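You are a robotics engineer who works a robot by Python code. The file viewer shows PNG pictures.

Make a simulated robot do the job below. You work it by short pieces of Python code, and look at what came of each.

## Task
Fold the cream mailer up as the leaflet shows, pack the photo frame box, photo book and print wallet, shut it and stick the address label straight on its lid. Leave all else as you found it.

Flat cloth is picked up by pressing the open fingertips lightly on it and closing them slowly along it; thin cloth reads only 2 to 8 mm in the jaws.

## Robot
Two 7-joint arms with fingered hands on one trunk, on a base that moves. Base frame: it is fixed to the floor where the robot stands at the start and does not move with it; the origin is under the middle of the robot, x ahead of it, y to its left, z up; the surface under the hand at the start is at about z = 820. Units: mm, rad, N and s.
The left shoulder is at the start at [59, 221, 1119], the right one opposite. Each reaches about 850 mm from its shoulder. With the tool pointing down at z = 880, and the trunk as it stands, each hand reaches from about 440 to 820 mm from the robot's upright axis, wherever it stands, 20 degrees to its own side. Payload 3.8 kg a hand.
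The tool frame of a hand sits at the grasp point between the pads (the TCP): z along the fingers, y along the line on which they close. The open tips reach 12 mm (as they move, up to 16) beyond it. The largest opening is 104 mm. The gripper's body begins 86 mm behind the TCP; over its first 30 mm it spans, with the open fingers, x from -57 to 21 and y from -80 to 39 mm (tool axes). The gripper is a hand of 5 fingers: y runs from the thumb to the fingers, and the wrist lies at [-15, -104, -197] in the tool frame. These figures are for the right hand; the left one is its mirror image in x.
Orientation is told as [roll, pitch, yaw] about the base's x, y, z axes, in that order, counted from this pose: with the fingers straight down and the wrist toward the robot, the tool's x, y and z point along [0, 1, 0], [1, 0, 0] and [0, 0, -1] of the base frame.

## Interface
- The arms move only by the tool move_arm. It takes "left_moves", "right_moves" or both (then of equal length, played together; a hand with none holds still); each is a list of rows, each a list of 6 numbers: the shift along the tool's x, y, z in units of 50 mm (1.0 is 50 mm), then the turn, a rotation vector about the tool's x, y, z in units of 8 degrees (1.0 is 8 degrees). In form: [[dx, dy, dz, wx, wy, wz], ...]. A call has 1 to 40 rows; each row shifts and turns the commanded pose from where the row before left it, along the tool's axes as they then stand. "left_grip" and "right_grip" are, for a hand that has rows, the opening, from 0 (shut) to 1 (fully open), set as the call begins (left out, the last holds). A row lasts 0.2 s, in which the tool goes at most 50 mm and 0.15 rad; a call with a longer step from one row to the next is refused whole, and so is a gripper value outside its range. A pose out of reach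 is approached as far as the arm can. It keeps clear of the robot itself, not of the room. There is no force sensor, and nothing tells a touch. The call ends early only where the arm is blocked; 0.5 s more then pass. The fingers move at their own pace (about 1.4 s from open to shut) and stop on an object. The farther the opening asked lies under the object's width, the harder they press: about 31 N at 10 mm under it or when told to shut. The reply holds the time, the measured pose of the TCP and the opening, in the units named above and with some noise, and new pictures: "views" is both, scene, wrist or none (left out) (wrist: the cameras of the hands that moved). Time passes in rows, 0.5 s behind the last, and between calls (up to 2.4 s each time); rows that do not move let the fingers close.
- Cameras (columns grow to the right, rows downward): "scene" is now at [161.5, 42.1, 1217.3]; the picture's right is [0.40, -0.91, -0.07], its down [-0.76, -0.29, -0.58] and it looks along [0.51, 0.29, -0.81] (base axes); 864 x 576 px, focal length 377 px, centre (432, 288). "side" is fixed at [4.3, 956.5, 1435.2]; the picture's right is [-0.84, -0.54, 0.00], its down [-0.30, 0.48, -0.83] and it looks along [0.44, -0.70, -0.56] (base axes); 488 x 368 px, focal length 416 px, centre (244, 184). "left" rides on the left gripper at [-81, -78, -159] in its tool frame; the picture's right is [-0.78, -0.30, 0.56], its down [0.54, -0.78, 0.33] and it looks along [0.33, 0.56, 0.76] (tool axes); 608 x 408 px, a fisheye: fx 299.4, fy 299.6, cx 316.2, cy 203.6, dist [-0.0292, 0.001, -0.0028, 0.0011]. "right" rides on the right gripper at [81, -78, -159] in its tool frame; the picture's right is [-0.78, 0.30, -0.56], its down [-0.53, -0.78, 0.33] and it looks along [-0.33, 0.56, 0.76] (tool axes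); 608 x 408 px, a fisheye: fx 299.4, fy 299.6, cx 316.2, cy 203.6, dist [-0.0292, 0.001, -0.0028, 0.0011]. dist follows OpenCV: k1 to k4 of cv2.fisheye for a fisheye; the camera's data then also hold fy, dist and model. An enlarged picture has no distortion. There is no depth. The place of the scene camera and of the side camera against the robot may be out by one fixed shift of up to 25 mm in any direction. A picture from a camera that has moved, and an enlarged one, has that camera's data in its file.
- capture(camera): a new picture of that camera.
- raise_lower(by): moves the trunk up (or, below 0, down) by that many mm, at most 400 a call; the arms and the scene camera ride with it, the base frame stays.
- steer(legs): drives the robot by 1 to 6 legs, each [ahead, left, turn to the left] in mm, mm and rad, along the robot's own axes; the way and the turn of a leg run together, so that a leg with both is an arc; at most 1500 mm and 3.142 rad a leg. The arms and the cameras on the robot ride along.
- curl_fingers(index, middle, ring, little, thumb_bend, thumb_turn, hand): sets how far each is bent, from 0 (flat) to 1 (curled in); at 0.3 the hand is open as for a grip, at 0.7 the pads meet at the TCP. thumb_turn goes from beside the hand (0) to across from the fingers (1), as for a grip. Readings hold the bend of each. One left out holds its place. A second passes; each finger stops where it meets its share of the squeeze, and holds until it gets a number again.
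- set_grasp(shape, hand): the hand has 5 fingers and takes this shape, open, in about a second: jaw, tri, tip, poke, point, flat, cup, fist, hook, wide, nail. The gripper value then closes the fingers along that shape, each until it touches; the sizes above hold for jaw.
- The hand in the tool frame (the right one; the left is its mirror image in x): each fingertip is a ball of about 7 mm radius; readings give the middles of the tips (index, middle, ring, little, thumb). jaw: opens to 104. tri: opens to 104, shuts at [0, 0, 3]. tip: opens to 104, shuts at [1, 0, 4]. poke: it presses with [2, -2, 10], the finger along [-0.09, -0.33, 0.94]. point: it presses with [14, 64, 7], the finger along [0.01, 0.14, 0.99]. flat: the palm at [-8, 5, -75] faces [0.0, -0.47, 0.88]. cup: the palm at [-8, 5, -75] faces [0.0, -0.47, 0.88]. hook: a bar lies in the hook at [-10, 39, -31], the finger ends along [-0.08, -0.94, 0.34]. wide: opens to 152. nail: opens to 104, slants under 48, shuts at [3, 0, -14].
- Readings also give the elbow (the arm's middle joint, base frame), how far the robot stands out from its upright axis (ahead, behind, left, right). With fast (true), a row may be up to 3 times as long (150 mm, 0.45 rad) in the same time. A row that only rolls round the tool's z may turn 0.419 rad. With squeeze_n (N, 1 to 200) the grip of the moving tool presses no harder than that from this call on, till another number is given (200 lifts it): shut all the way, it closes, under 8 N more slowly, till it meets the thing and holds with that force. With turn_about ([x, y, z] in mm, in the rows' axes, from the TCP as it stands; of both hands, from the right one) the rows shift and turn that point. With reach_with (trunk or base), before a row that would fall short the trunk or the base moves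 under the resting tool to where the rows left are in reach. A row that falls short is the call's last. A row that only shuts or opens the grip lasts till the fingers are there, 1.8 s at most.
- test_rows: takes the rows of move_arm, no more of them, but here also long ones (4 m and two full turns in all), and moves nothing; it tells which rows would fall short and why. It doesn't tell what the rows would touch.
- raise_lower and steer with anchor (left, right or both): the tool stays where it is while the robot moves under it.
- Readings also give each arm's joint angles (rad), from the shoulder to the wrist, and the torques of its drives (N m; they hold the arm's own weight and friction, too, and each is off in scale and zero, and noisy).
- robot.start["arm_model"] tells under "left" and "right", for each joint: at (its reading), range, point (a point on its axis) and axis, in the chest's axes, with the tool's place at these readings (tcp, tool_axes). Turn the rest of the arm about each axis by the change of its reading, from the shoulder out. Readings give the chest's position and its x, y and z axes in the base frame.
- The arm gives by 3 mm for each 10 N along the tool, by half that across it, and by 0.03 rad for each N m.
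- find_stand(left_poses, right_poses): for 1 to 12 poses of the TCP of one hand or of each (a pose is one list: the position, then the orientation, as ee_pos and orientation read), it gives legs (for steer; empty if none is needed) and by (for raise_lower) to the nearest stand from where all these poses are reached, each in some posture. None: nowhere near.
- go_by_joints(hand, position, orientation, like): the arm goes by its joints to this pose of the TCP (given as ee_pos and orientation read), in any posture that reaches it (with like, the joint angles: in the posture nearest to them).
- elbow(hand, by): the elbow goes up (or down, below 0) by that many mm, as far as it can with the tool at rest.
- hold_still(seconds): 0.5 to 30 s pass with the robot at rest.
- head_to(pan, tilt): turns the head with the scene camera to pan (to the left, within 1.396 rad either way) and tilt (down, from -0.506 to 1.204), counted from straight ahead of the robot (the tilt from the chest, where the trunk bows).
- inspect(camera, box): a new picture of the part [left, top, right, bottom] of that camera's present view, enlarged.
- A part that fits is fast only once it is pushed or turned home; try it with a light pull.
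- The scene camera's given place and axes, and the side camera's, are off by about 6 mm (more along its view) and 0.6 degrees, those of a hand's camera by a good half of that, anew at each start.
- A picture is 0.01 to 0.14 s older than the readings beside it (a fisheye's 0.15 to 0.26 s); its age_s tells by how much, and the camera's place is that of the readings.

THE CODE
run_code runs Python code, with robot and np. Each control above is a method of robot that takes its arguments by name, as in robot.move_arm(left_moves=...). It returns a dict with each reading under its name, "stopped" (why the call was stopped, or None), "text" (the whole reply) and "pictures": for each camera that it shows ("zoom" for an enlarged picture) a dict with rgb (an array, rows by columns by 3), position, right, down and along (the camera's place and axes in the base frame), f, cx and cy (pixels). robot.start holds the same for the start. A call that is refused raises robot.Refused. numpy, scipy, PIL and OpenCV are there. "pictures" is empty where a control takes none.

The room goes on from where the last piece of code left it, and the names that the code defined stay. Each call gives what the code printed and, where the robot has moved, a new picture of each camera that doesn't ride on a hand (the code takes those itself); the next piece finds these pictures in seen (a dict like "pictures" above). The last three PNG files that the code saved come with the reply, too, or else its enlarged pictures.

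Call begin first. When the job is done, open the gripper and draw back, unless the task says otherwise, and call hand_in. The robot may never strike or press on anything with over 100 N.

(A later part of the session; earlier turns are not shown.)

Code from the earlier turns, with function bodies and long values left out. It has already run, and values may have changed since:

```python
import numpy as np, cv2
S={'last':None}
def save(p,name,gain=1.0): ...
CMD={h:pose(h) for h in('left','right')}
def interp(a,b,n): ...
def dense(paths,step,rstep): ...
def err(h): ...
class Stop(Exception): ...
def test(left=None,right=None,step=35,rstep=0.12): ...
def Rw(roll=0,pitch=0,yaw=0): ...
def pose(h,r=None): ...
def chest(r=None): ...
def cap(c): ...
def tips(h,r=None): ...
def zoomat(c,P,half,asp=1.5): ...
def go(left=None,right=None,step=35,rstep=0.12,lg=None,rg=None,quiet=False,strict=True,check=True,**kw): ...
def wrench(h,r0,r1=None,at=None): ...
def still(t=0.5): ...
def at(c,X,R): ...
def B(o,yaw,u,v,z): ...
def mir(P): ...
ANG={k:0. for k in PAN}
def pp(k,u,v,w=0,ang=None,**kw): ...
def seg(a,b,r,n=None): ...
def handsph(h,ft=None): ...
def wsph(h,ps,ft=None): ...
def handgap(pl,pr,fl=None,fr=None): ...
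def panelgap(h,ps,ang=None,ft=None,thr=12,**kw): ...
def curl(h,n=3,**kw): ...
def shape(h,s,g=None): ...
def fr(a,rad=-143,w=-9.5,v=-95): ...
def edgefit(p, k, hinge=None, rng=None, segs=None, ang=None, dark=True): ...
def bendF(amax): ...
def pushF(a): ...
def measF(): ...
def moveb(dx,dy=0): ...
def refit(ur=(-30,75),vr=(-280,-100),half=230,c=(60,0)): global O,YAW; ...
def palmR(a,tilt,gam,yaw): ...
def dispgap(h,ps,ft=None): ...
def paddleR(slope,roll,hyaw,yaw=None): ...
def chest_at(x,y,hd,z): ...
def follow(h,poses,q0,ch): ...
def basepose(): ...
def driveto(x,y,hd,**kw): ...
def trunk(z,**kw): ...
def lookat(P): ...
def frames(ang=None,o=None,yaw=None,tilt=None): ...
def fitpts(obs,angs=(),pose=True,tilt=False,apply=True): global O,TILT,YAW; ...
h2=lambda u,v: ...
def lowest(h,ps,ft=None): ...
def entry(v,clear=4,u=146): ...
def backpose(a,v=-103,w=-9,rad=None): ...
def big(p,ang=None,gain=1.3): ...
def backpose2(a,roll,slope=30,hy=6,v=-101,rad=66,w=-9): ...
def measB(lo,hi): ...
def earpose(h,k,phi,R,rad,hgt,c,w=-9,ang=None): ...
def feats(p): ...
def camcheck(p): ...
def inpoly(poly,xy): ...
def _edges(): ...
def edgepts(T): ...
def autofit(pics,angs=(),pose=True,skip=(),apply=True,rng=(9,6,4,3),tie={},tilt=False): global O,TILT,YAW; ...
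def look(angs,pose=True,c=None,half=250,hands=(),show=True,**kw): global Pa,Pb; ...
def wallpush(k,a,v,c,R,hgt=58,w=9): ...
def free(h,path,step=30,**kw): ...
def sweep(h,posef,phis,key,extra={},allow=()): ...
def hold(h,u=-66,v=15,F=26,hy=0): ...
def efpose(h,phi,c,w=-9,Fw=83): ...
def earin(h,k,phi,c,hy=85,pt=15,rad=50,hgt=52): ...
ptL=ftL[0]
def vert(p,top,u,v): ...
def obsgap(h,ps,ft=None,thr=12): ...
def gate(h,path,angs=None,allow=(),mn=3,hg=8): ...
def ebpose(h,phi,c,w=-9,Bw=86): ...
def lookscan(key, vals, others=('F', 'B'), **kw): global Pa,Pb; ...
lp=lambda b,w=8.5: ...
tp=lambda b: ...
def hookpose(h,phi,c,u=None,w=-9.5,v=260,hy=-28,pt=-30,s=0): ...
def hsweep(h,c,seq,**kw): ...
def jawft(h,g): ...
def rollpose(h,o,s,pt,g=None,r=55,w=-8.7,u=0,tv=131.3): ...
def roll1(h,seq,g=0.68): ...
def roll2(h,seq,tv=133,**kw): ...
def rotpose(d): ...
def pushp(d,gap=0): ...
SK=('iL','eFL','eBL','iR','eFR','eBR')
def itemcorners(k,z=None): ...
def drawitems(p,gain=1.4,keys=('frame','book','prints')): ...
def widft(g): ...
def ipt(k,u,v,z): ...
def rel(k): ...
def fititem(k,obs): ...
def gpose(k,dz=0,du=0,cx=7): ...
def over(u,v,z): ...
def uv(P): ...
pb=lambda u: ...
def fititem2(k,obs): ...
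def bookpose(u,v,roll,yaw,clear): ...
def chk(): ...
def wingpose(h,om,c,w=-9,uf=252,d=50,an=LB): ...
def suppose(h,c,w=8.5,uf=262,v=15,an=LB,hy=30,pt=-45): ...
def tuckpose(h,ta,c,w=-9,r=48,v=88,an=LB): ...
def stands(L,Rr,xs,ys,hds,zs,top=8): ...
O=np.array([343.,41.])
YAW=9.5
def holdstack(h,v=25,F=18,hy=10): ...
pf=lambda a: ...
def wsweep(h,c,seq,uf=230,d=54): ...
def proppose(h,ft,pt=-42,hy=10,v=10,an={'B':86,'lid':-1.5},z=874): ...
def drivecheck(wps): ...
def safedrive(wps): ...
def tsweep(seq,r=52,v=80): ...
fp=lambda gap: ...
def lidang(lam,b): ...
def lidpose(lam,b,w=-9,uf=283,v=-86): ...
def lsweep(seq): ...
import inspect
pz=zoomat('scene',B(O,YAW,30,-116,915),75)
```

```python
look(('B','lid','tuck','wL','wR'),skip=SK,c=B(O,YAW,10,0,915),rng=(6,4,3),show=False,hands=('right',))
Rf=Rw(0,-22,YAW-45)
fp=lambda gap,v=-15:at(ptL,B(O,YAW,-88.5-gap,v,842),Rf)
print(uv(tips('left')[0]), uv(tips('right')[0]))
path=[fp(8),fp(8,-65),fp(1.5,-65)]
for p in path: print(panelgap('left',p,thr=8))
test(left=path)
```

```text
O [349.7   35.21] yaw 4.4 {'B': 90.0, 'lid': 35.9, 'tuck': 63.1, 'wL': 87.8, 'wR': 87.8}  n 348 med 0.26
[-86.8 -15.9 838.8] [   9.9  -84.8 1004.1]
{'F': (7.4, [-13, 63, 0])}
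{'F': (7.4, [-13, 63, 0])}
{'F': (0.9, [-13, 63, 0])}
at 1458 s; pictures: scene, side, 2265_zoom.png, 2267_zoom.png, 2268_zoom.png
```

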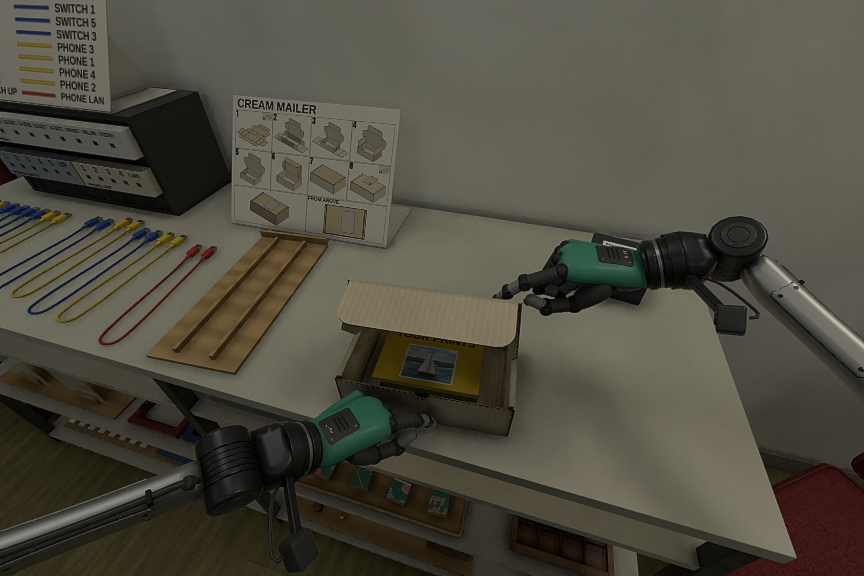

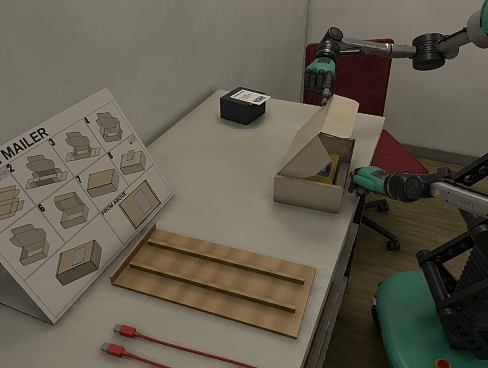

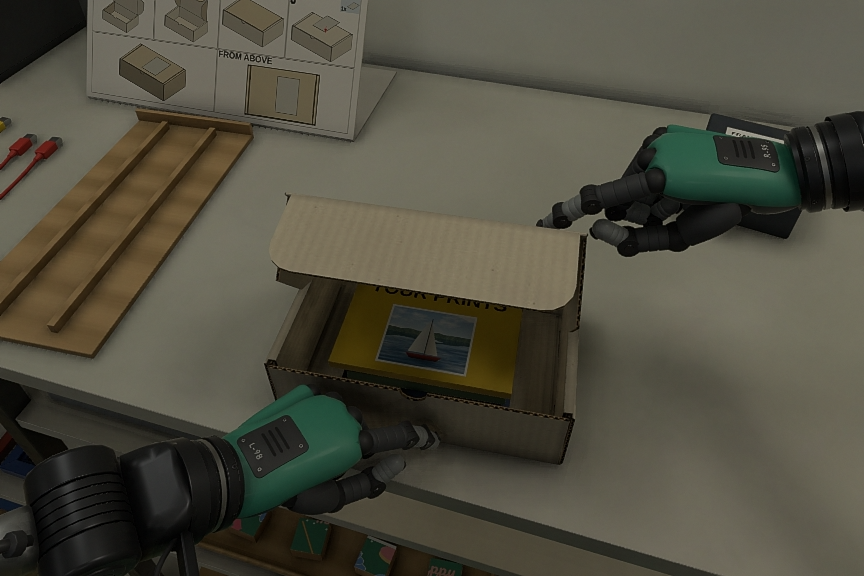

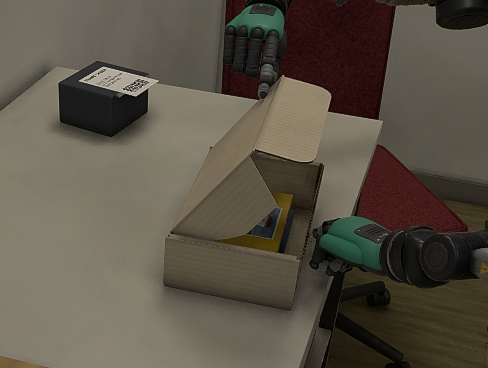

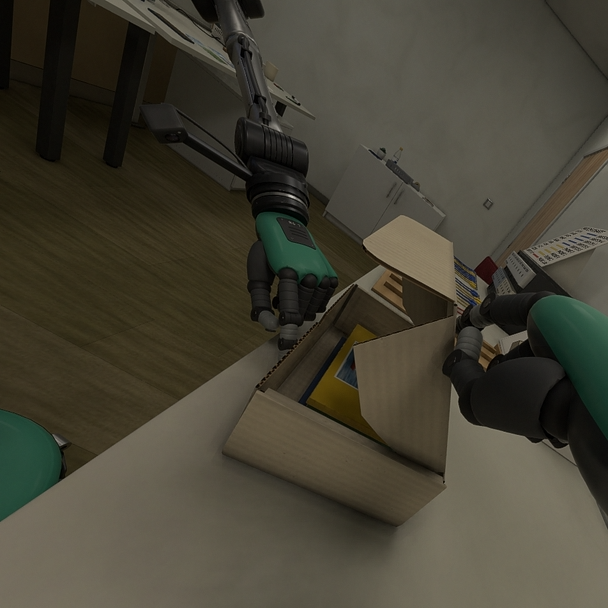

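```python
go(left=[fp(4),fp(4,-68),fp(1,-68)],step=12)
look(('B','lid','tuck','wL','wR'),skip=SK,c=B(O,YAW,10,0,915),rng=(6,4,3),show=False,hands=('right',))
lsweep([(38,90.5),(41,90.5),(44,90.5)])
look(('B','lid','tuck','wL','wR'),skip=SK,c=B(O,YAW,10,0,915),rng=(6,4,3),show=False,hands=('right',))
lsweep([(47,90.5),(50,90.5),(53,90.5)])
look(('B','lid','tuck','wL','wR','F'),skip=SK,c=B(O,YAW,10,0,915),rng=(6,4,3),show=True,hands=('right',))
```

```text
left [229.84  10.77 815.  ] err [-0.36  2.39 -2.47] [0.19 0.22 0.06] w 96.0
O [349.17  34.95] yaw 4.1 {'B': 89.5, 'lid': 36.2, 'tuck': 62.2, 'wL': 86.7, 'wR': 87.8}  n 344 med 0.36
[0.1  1.76 0.73] [-0.6   0.79  0.92]
O [347.67  34.47] yaw 3.2 {'B': 90.1, 'lid': 42.9, 'tuck': 62.4, 'wL': 90.0, 'wR': 86.1}  n 301 med 0.28
[0.25 0.02 0.5 ] [-0.33  0.94 -0.02]
O [348.5   34.42] yaw 3.1 {'B': 90.5, 'lid': 51.9, 'tuck': 61.3, 'wL': 88.4, 'wR': 87.3, 'F': 87.0}  n 290 med 0.31
at 1464 s; pictures: scene, side, a.png, b.png, c.png
```

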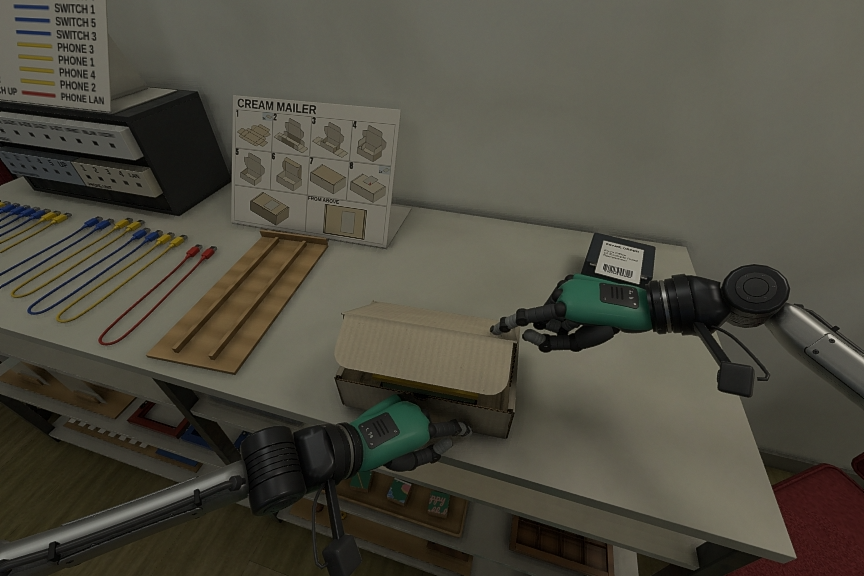

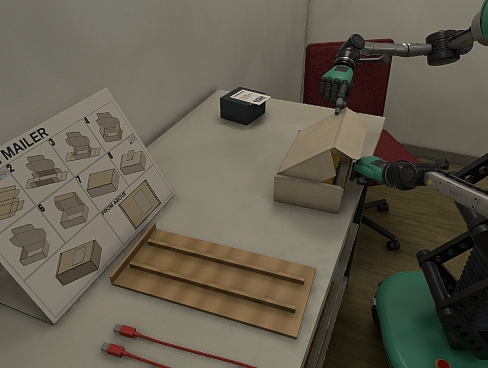

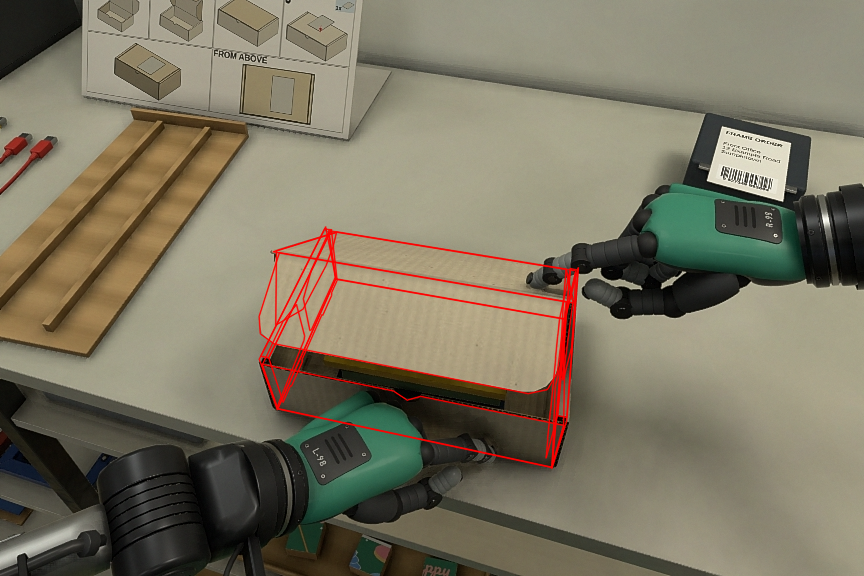

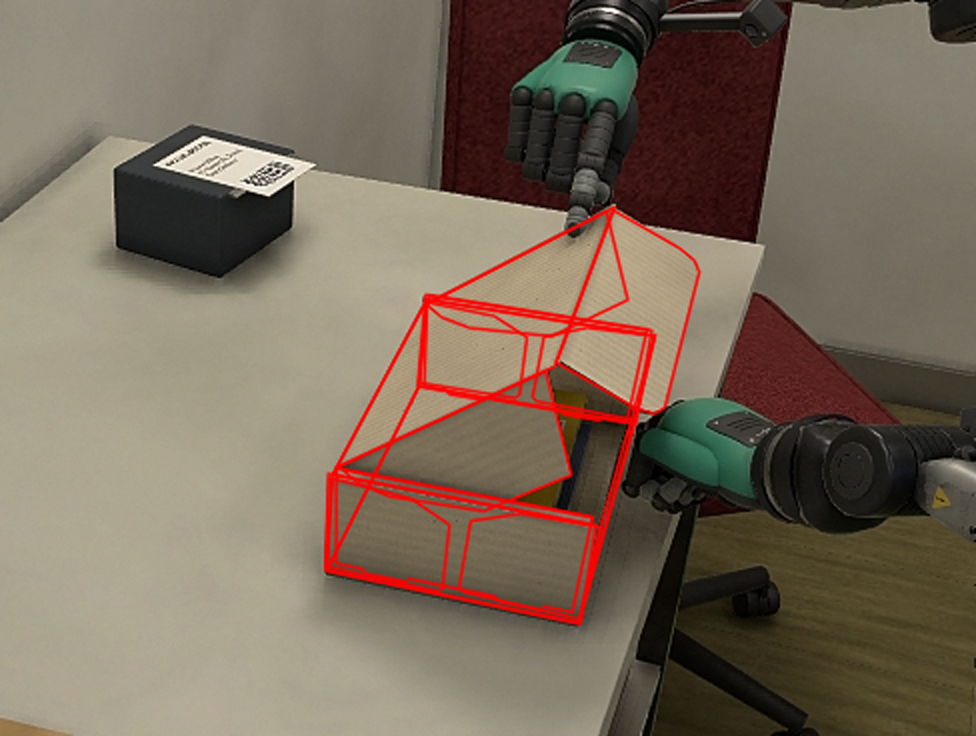

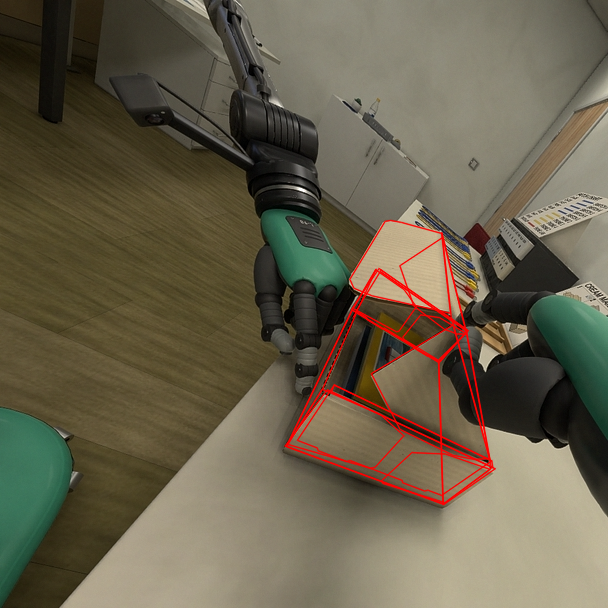

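```python
def pinch(lam,t,b=90.5,a=40,r=40,v=0,wf=-8.5,wt=-9.0,h='left'):
    an={**lidang(lam,b),'tuck':t}
    Pf=pp('lid',305-a,v,wf,an); Pt=pp('tuck',305+r,v,wt,an); D=np.linalg.norm(Pf-Pt)
    gs=np.linspace(0,1,201); ds=[np.linalg.norm(((jawft(h,g)[0]+jawft(h,g)[1])/2-jawft(h,g)[4])[1:]) for g in gs]
    g=float(np.interp(D,ds,gs)); ft=jawft(h,g); d=(ft[0]+ft[1])/2-ft[4]
    e=(Pf-Pt); el=np.degrees(np.arctan2(e[2],np.hypot(e[0],e[1]))); el+=np.degrees(np.arctan2(d[2],d[1]))
    R=Rw(0,-el,YAW); ps=at(ft[4],Pt,R)
    return ps,g,el,an
for q in [(52.4,61.3),(54,80),(56,104),(62,104),(70,104),(74,102)]:
    ps,g,el,an=pinch(*q); ft=jawft('left',g)
    print(q,ps[0],round(g,3),round(el,1),'fing',uv(ps[0]+ps[1]@ft[0]),'thumb',uv(ps[0]+ps[1]@ft[4]),'tip',uv(pp('tuck',372,0,0,an)),panelgap('left',ps,an,ft,thr=6),round(handgap(ps,pose('right'),ft)))
print(jawft('left',0.6)); print(jawft('left',0.45)); print(jawft('left',1.0))
r=S['last']; print(r['left_joint angles'], chest(r))
```

```text
(52.4, 61.3) [304.03  31.91 979.24] 0.607 -6.7 fing [ -6.8  -5.7 970.4] thumb [-83.9   0.  980.6] tip [-105.     0.   961.5] {'lid': (-0.8, [-6, 39, 4]), 'tuck': (-1.0, [0, -39, 3])} 67
(54, 80) [303.54  31.96 969.62] 0.557 4.2 fing [ -9.   -5.6 968.2] thumb [-81.2   0.  963.7] tip [-94.4   0.  938.5] {'lid': (-0.7, [-6, 36, 4]), 'tuck': (-1.0, [0, -37, 3])} 66
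(56, 104) [306.24  32.29 959.07] 0.465 18.1 fing [-11.9  -5.4 965.4] thumb [-71.4   0.  946.1] tip [-72.2   0.  917.7] {'lid': (-0.7, [-6, 31, 3]), 'tuck': (-1.0, [0, -32, 3])} 65
(62, 104) [300.16  31.96 946.1 ] 0.465 24.1 fing [-18.9  -5.4 955.6] thumb [-76.    0.  930.2] tip [-73.8   0.  901.8] {'lid': (-0.7, [-6, 31, 3]), 'tuck': (-1.0, [0, -32, 3])} 63
(70, 104) [294.22  31.64 927.96] 0.465 32.1 fing [-26.4  -5.4 941.4] thumb [-79.5   0.  908.3] tip [-73.3   0.  880.5] {'lid': (-0.7, [-6, 31, 3]), 'tuck': (-1.0, [0, -32, 3])} 63
(74, 102) [291.58  31.47 918.85] 0.474 35.1 fing [-29.4  -5.4 934. ] thumb [-81.4   0.  897.7] tip [-74.3   0.  870.1] {'F': (-0.9, [0, -32, 3]), 'lid': (-0.7, [-6, 31, 3]), 'tuck': (-1.0, [0, -32, 3])} 64
[[ -5.6  38.2   4.4]
 [ 10.8  38.1   3.6]
 [ 27.3  39.4   0. ]
 [ 43.   41.7 -11.4]
 [  0.1 -38.8   3.2]]
[[ -5.6  30.    3.3]
 [ 11.7  31.1   4. ]
 [ 27.4  32.    0. ]
 [ 43.1  32.6 -11.7]
 [ -0.2 -30.9   3.3]]
[[ -6.8  58.5   3.3]
 [ 10.5  59.6   4.5]
 [ 26.6  59.3   0.1]
 [ 42.5  54.5 -18.8]
 [ -1.  -58.8   2.1]]
[0.675, 0.874, -1.299, 2.004, 0.604, -0.358, 0.239] (array([-146.86, -112.58, 1214.9 ]), array([[ 0.95, -0.32,  0.07],
       [ 0.32,  0.95,  0.02],
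       [-0.08,  0.  ,  1.  ]]))
at 1464 s; pictures: none, as the robot has not moved
```

```python
p0,R0=CMD['left']; ps0,g0,el0,an0=pinch(52.4,61.3)
pre=(ps0[0]+np.array([0,0,60.]),ps0[1])
path=[(p0+np.array([-25,45,10.]),R0),(p0+np.array([-45,110,60.]),Rw(0,-20,-40)),(p0+np.array([-45,130,170.]),Rw(0,-12,-30)),(np.array([240,90,1040.]),Rw(0,-3,-15)),pre]
try: gate('left',dense({'left':path},15,0.1)['left'][1:],mn=2)
except Stop as e: print(e)
seq=[pinch(*q)[0] for q in [(52.4,61.3),(54,80),(56,104),(62,104),(70,104),(74,102)]]
print(test(left=path+seq)[:500])
r=S['last']
for k in follow('left',path+seq,r['left_joint angles'],chest(r)): print(k[0],round(k[1],2),k[2],k[3])
```

```text
every row is in reach
left fingertips at the last pose, as now bent (base frame): [[297.0, 17.0, 960.0], [226.0, 76.0, 954.0], [225.0, 91.0, 961.0], [226.0, 101.0, 968.0], [259.0, 32.0, 953.0]]
True 0.42 [ 0.72  1.06 -1.35  2.09  0.72 -0.26  0.19] [-154.84  371.72 1082.48]
True 0.02 [ 1.81  0.92 -2.55  1.72  0.35  0.92  0.46] [ -67.99  381.07 1218.42]
True 0.02 [ 2.21  1.24 -2.55  2.03 -0.08  0.72  1.14] [-163.57  399.99 1250.83]
True 0.02 [ 2.41  0.99 -2.55  2.12 -0.04  0.34  1.6 ] [-117.7   377.7  1314.19]
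True 0.08 [ 2.49  0.5  -2.49  2.08  0.24 -0.02  1.98] [ -34.57  289.05 1393.75]
True 0.13 [ 2.27  0.55 -2.43  2.06  0.15 -0.13  1.91] [  -8.79  308.88 1343.9 ]
True 0.26 [ 2.05  0.71 -2.3   2.15 -0.07 -0.33  1.79] [ -21.32  345.73 1285.81]
True 0.34 [ 1.72  0.85 -2.13  2.18 -0.47 -0.48  1.75] [ -41.25  368.6  1211.52]
True 0.34 [ 1.56  0.88 -2.07  2.18 -0.71 -0.54  1.78] [ -52.12  372.04 1179.06]
True 0.38 [ 1.37  0.89 -2.01  2.13 -1.04 -0.62  1.86] [ -62.89  369.99 1142.93]
True 0.42 [ 1.31  0.88 -2.01  2.1  -1.17 -0.67  1.9 ] [ -64.11  367.26 1131.58]
at 1464 s; pictures: scene, side
```

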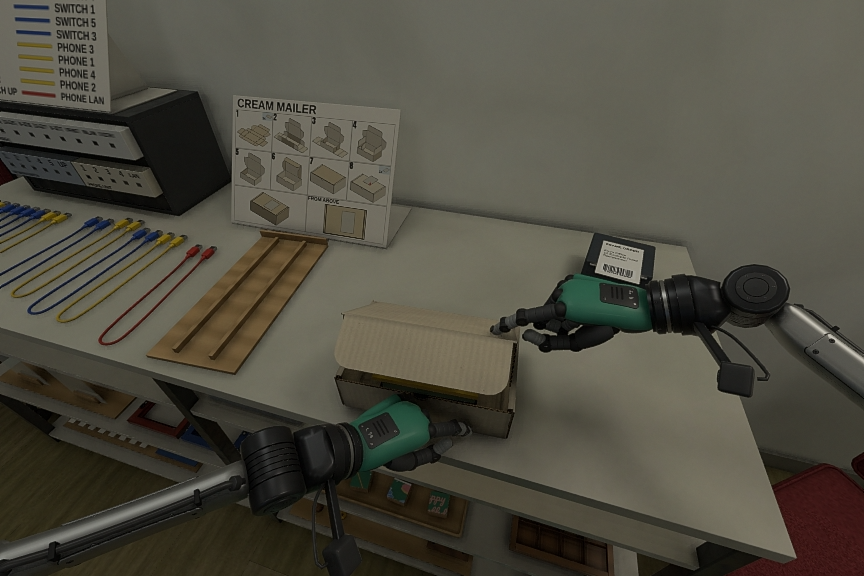

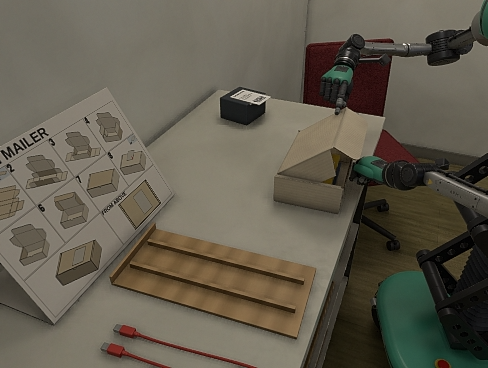

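```python
ps0,g0,el0,an0=pinch(59,61.3)
pre=(ps0[0]+np.array([0,5,55.]),Rw(0,-8,YAW-3))
path=[(p0+np.array([-25,45,10.]),R0),(p0+np.array([-30,100,50.]),Rw(0,-25,-36)),(p0+np.array([-20,110,160.]),Rw(0,-25,-22)),(np.array([255,85,1025.]),Rw(0,-15,-10)),pre]
gate('left',dense({'left':path},15,0.1)['left'][1:],mn=2)
for k in follow('left',path,r['left_joint angles'],chest(r)): print(k[0],round(k[1],2),k[2],k[3])
go(left=path,step=25)
shape('left','jaw',0.75)
look(('B','lid','tuck','wL','wR','F'),skip=SK,c=B(O,YAW,10,0,915),rng=(6,4,3),show=True,hands=('right',))
```

```text
True 0.42 [ 0.72  1.06 -1.35  2.09  0.72 -0.26  0.19] [-154.84  371.72 1082.48]
True 0.1 [ 1.69  0.92 -2.47  1.69  0.46  0.91  0.32] [ -66.37  380.06 1197.02]
True 0.02 [ 2.07  1.23 -2.55  2.07  0.42  0.59  0.52] [-155.59  400.96 1237.17]
True 0.13 [ 2.2   1.1  -2.43  2.19  0.59  0.16  0.74] [-127.06  392.4  1270.31]
True 0.29 [ 1.77  0.95 -1.86  2.22  0.68 -0.36  0.82] [ -65.33  379.66 1226.37]
left [ 286.16   14.39 1029.7 ] err [ 2.35  1.49 -4.34] [ -2.07 -20.76 -40.84] w 96.0
left jaw [0.4, 0.4, 0.4, 0.4, 0.41, 0.98] [[-5.8, 46.5, 4.4], [10.3, 46.7, 4.0], [26.4, 47.0, 1.0], [42.6, 48.0, -13.7], [-0.5, -47.7, 3.0]]
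O [348.99  34.99] yaw 3.7 {'B': 89.4, 'lid': 54.3, 'tuck': 58.3, 'wL': 90.8, 'wR': 87.7, 'F': 87.8}  n 230 med 0.23
at 1473 s; pictures: scene, side, a.png, b.png, c.png
```

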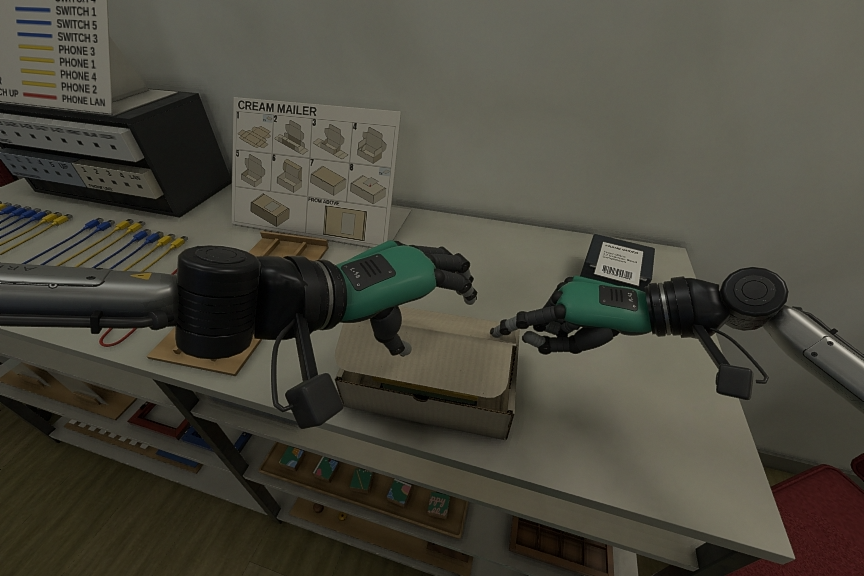

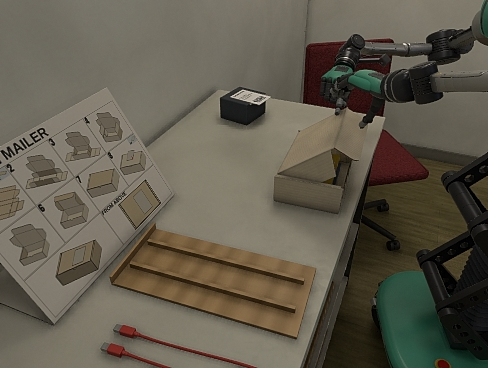

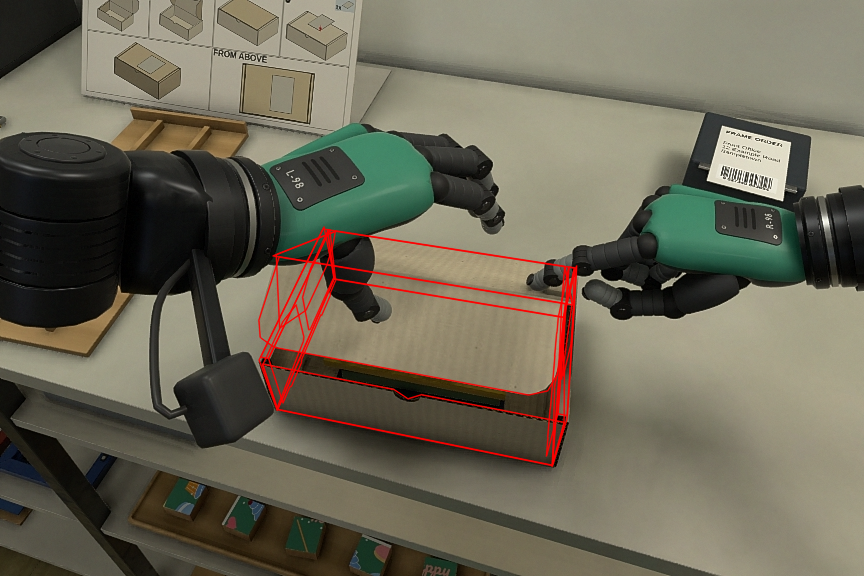

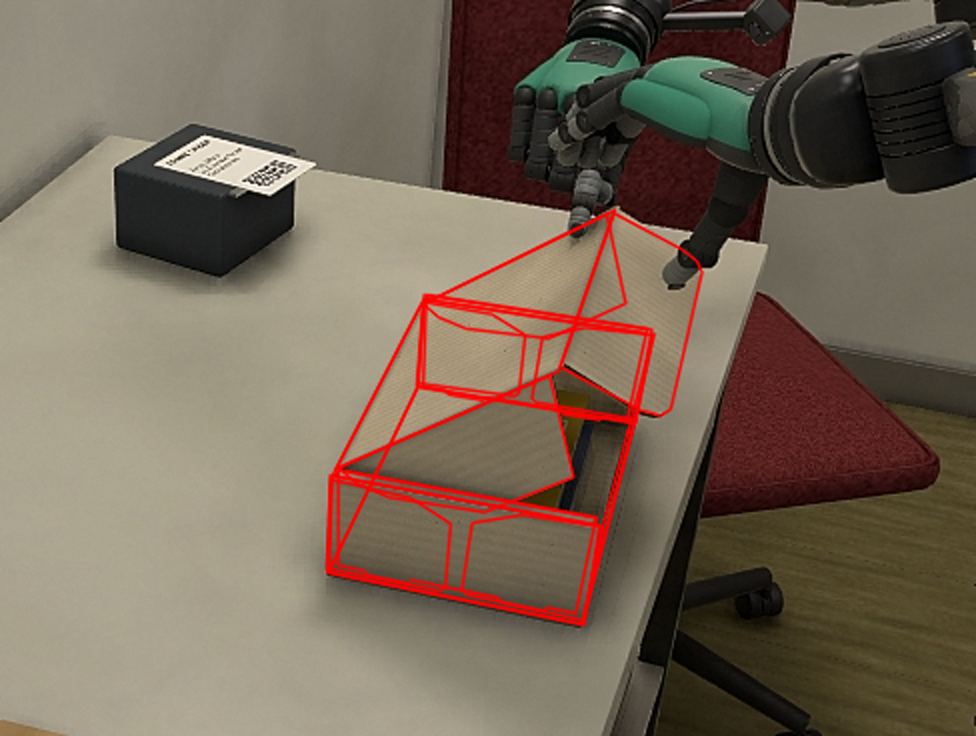

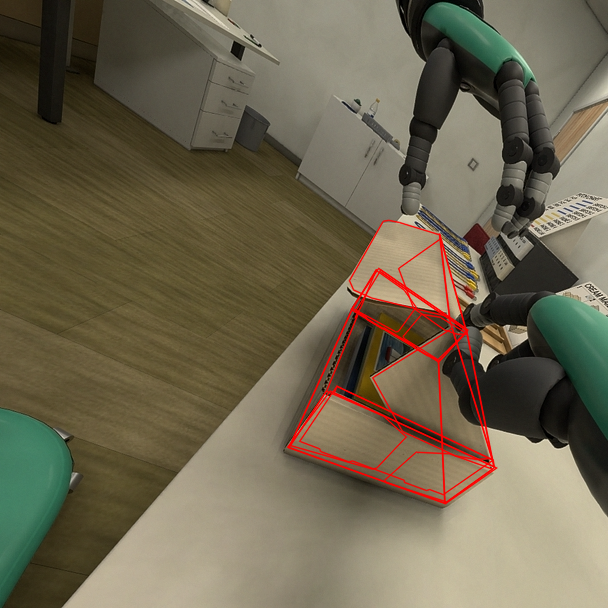

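```python
print('CMD',CMD['left']); print('pose',pose('left')); print('pre',pre); print(p0,R0)
r=S['last']; print(r['text'])
```

```text
CMD (array([ 283.81,   12.9 , 1034.04]), array([[ 0.64,  0.65,  0.41],
       [ 0.76, -0.6 , -0.24],
       [ 0.09,  0.47, -0.88]]))
pose (array([ 286.32,   14.16, 1029.6 ]), array([[ 0.91, -0.08,  0.41],
       [ 0.19, -0.79, -0.58],
       [ 0.37,  0.6 , -0.71]]))
pre (array([ 283.81,   12.9 , 1034.04]), array([[ 0.64,  0.65,  0.41],
       [ 0.76, -0.6 , -0.24],
       [ 0.09,  0.47, -0.88]]))
[230.2    8.38 817.47] [[ 0.65  0.7   0.28]
 [ 0.76 -0.6  -0.24]
 [-0.    0.37 -0.93]]
clock: 1473.0
left_ee_pos: [279.8, 62.4, 1029.6]
left_orientation: [0.103, -0.483, -0.579]
left_width: 76.5
left_shape: jaw
left_bend: [0.4, 0.4, 0.4, 0.4, 0.41, 0.98]
left_fingertips: [[-5.8, 46.5, 4.4], [10.3, 46.7, 4.0], [26.4, 47.0, 1.0], [42.6, 48.0, -13.7], [-0.5, -47.7, 3.0]]
left_joint angles: [2.039, 0.859, -2.166, 2.215, 0.297, -0.272, 1.325]
left_joint torques: [8.5, -1.42, 4.01, -1.95, -0.09, 0.34, 0.31]
left_elbow: [-116.3, 352.2, 1280.0]
right_ee_pos: [357.0, -51.2, 952.9]
right_orientation: [0.001, -0.48, 1.711]
right_width: 0.1
right_shape: point
right_bend: [0.29, 1.0, 1.0, 1.0, 0.98, 0.88]
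right_fingertips: [[14.3, 62.6, 0.1], [-10.0, -7.3, -56.9], [-24.8, -10.0, -62.3], [-36.8, -10.3, -67.5], [16.6, 31.3, -27.3]]
right_joint angles: [0.344, 0.948, -0.36, 1.873, 1.866, -0.948, -1.004]
right_joint torques: [9.8, 6.31, 7.08, 3.85, 0.59, 0.44, 0.19]
right_elbow: [186.3, -481.6, 1048.8]
trunk travel left (down, up): [-287.0, 170.0]
robot x, y, heading: [-121.8, -134.0, 0.495]
stands out: [511.0, 352.0, 498.0, 531.0]
chest position: [-126.2, -137.0, 1217.3]
chest axes: [[0.8791, 0.4706, -0.0757], [-0.4719, 0.8816, 0.0001], [0.0667, 0.0356, 0.9971]]
head pan, tilt: [-0.037, 0.653]
at 1473 s; pictures: none, as the robot has not moved
```

```python
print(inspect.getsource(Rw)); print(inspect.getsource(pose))
import types,dis
used=set()
def gl(co):
    for i in dis.get_instructions(co):
        if i.opname=='LOAD_GLOBAL': used.add(i.argval)
    for c in co.co_consts:
        if isinstance(c,types.CodeType): gl(c)
for n,fn in list(globals().items()):
    if isinstance(fn,types.FunctionType) and fn.__globals__ is globals(): gl(fn.__code__)
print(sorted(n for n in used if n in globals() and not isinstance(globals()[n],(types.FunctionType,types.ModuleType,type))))
```

```text
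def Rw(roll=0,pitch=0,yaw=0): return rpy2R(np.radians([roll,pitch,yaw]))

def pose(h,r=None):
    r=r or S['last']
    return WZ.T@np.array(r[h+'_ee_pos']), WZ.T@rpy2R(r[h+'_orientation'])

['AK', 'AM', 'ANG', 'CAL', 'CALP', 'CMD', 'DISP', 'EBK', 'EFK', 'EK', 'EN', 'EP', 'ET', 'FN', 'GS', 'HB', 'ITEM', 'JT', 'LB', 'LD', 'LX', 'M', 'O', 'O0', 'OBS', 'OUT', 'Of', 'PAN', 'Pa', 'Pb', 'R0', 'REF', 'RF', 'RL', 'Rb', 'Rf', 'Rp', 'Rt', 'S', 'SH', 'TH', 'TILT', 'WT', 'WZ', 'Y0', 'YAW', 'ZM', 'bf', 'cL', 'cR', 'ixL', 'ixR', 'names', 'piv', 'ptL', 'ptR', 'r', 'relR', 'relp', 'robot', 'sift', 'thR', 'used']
at 1473 s; pictures: none, as the robot has not moved
```

```python
R0=np.array([[0,1,0],[1,0,0],[0,0,-1.]])
print(err('left'),err('right')); print(Rw(0,0,0))
look(('B','lid','tuck','wL','wR','F'),skip=SK,c=B(O,YAW,10,0,915),rng=(6,4,3),show=False,hands=('right',))
print(uv(tips('left')[0]),uv(tips('left')[4]),uv(tips('right')[0]))
```

```text
(array([ 2.52,  1.26, -4.44]), array([0.21, 0.2 , 0.09])) (array([ 0.14, -1.07,  0.78]), array([ 0.1 ,  0.05, -0.01]))
[[ 0.  1.  0.]
 [ 1.  0.  0.]
 [ 0.  0. -1.]]
O [349.09  33.75] yaw 3.1 {'B': 90.6, 'lid': 52.6, 'tuck': 60.6, 'wL': 88.3, 'wR': 88.8, 'F': 87.0}  n 270 med 0.35
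[ -37.4  -51.1 1046.8] [ -92.2   13.1 1004.8] [-23.3 -87.5 981.7]
at 1473 s; pictures: 2309_zoom.png, 2311_zoom.png, 2312_zoom.png
```

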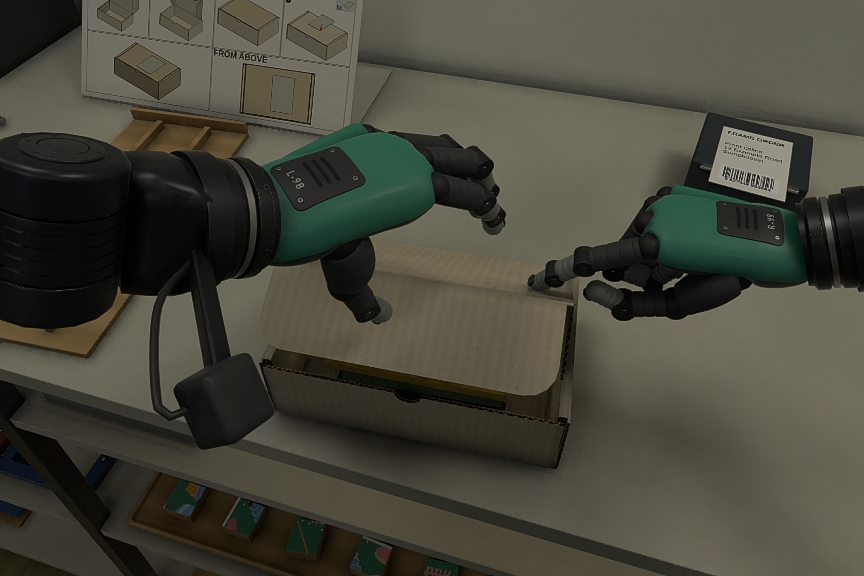

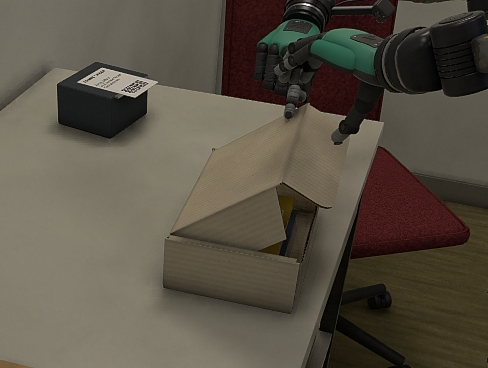

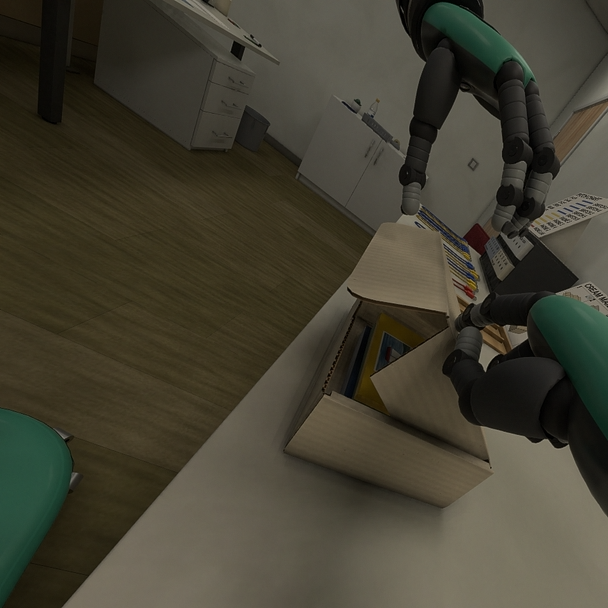

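```python
lsweep([(55,90.5),(57,90.5),(59,90.5)])
ps0,g0,el0,an0=pinch(59,61)
pre=(ps0[0]+np.array([0,3,45.]),Rw(0,-3,YAW))
seq=[pinch(*q)[0] for q in [(59,61),(59,80),(59,104),(65,104),(70,104),(74,102)]]
r=S['last']
for k in follow('left',[pre]+seq,r['left_joint angles'],chest(r)): print(k[0],round(k[1],2),k[2],k[3])
print(test(left=[pre]+seq)[:200])
free('left',[pre],step=15)
look(('B','lid','tuck','wL','wR','F'),skip=SK,c=B(O,YAW,10,0,915),rng=(6,4,3),show=True,hands=('right',))
```

```text
[0.61 0.02 0.9 ] [1.14 0.76 0.11]
True 0.4 [ 2.22  0.45 -2.17  2.08  1.09 -0.91  1.58] [  12.79  284.39 1348.86]
True 0.36 [ 2.13  0.4  -2.2   2.02  1.05 -0.88  1.6 ] [  32.52  276.13 1328.08]
True 0.32 [ 2.1   0.41 -2.24  2.11  0.72 -0.94  1.86] [  33.77  280.06 1319.53]
True 0.28 [ 2.02  0.41 -2.29  2.17  0.36 -1.1   2.07] [  40.9   283.49 1296.64]
True 0.24 [ 1.94  0.4  -2.33  2.19  0.16 -1.23  2.17] [  48.28  282.7  1275.44]
True 0.2 [ 1.87  0.37 -2.37  2.19  0.01 -1.33  2.23] [  55.19  279.11 1256.31]
True 0.17 [ 1.82  0.35 -2.4   2.17 -0.08 -1.39  2.27] [  59.82  275.42 1242.72]
every row is in reach
left fingertips at the last pose, as now bent (base frame): [[324.0, 84.0, 941.0], [321.0, 101.0, 941.0], [315.0, 116.0, 944.0], [304.0, 129.0, 956.0], [247.0, 73.0, 888.0]]
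left [ 295.88   34.95 1007.7 ] err [ 0.2   1.19 -1.96] [-0.19  0.3  -0.03] w 76.5
O [348.92  34.52] yaw 3.3 {'B': 91.4, 'lid': 56.8, 'tuck': 61.3, 'wL': 82.6, 'wR': 88.3, 'F': 87.2}  n 253 med 0.29
at 1477 s; pictures: scene, side, a.png, b.png, c.png
```

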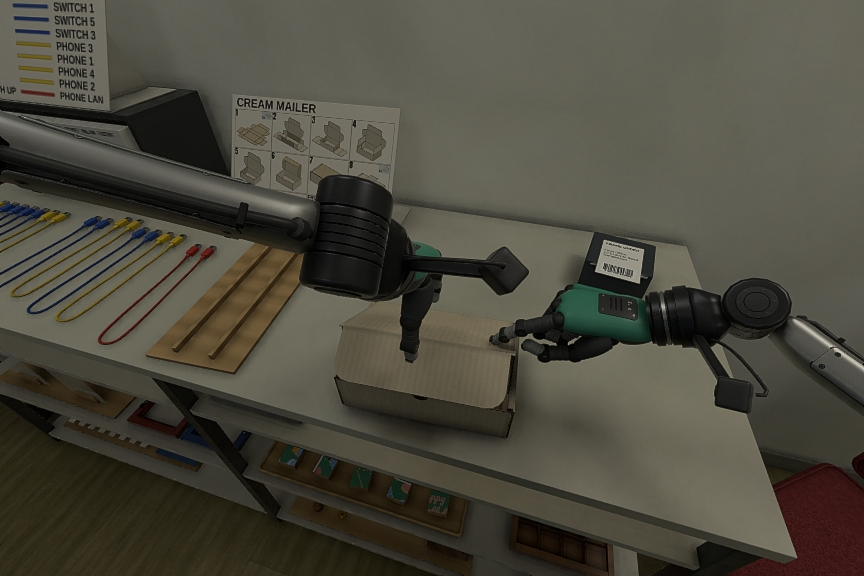

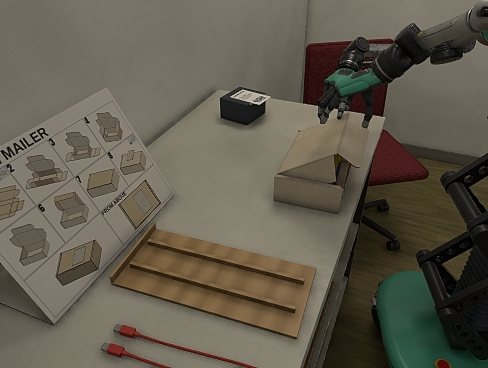

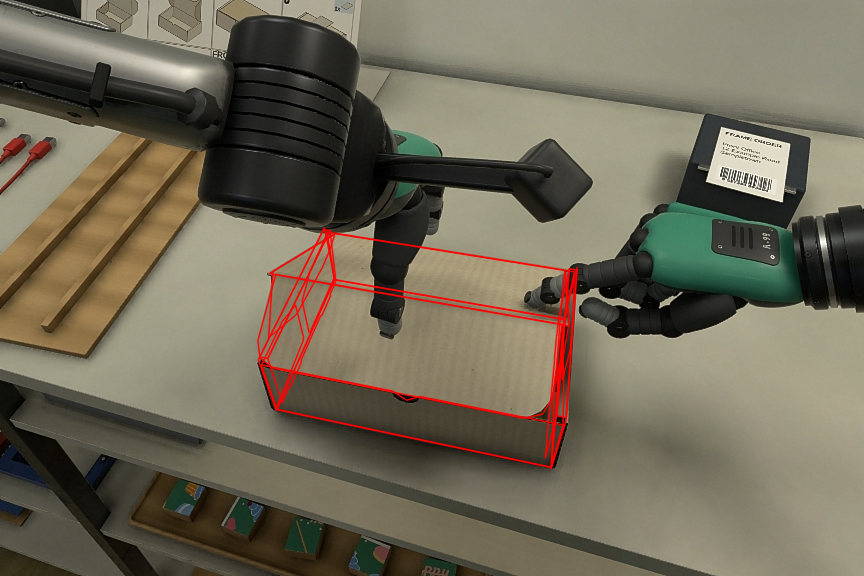

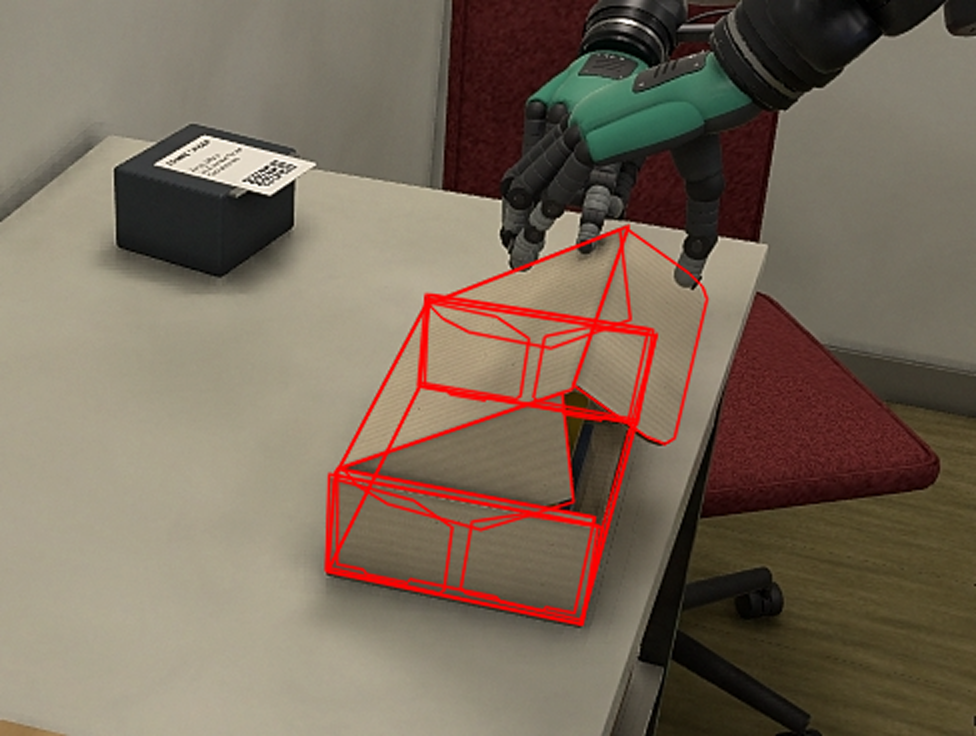

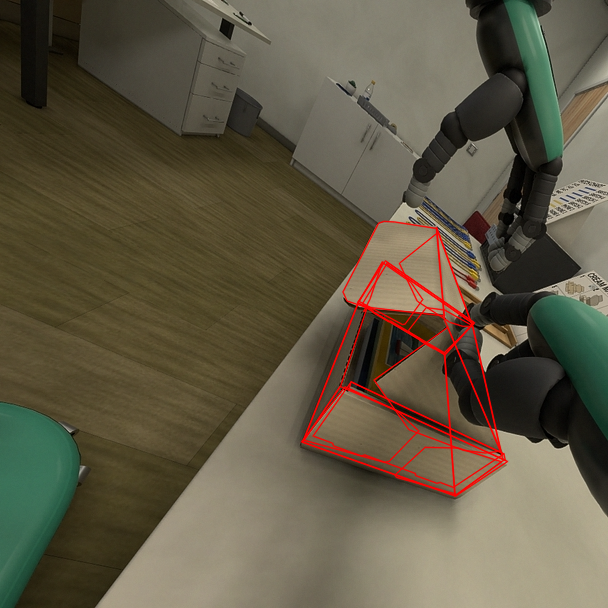

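```python
def dopinch(*q,n=3,**k):
    ps,g,el,an=pinch(*q,**k)
    go(left=interp(CMD['left'],ps,n),lg=g,quiet=True,step=8,rstep=0.05)
    print(q,'g',round(g,3),'w',S['last']['left_width'],'err',err('left')[0],'fing',uv(tips('left')[0]),'thumb',uv(tips('left')[4]))
    ANG.update(an)
ps0,g0,el0,an0=pinch(58.3,61.3)
go(left=[(ps0[0]+np.array([0,0,12.]),ps0[1])],lg=g0,step=12)
rA=still()
dopinch(58.3,61.3)
print(wrench('left',rA))
dopinch(58.8,74); print(wrench('left',rA))
dopinch(59,87); print(wrench('left',rA),wrench('right',rA))
look(('B','lid','tuck','wR','F'),skip=SK,c=B(O,YAW,10,0,915),rng=(9,6,4,3),show=True,hands=('right',))
```

```text
left [297.74  31.58 976.6 ] err [ 1.33  0.15 -1.56] [-0.24  0.17 -0.23] w 61.1
(58.3, 61.3) g 0.607 w 61.9 err [ 0.93  0.22 -1.56] fing [-13.7  -6.1 959.9] thumb [-90.7  -0.1 961.6]
[-0.2   0.78  1.84]
(58.8, 74) g 0.576 w 54.3 err [ 0.37  0.62 -0.65] fing [-17.3  -6.4 960. ] thumb [-86.6   0.1 953.2]
[-0.52 -0.1   0.89]
(59, 87) g 0.533 w 55.7 err [ 0.16  0.8  -0.61] fing [-14.5  -5.8 959.7] thumb [-84.6   1.  944.3]
[ 1.81 -0.58 -0.34] [-0.3  -0.29 -0.65]
O [350.9   33.71] yaw 2.9 {'B': 91.2, 'lid': 60.7, 'tuck': 78.6, 'wR': 89.1, 'F': 87.4}  n 171 med 0.25
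at 1481 s; pictures: scene, side, a.png, b.png, c.png
```

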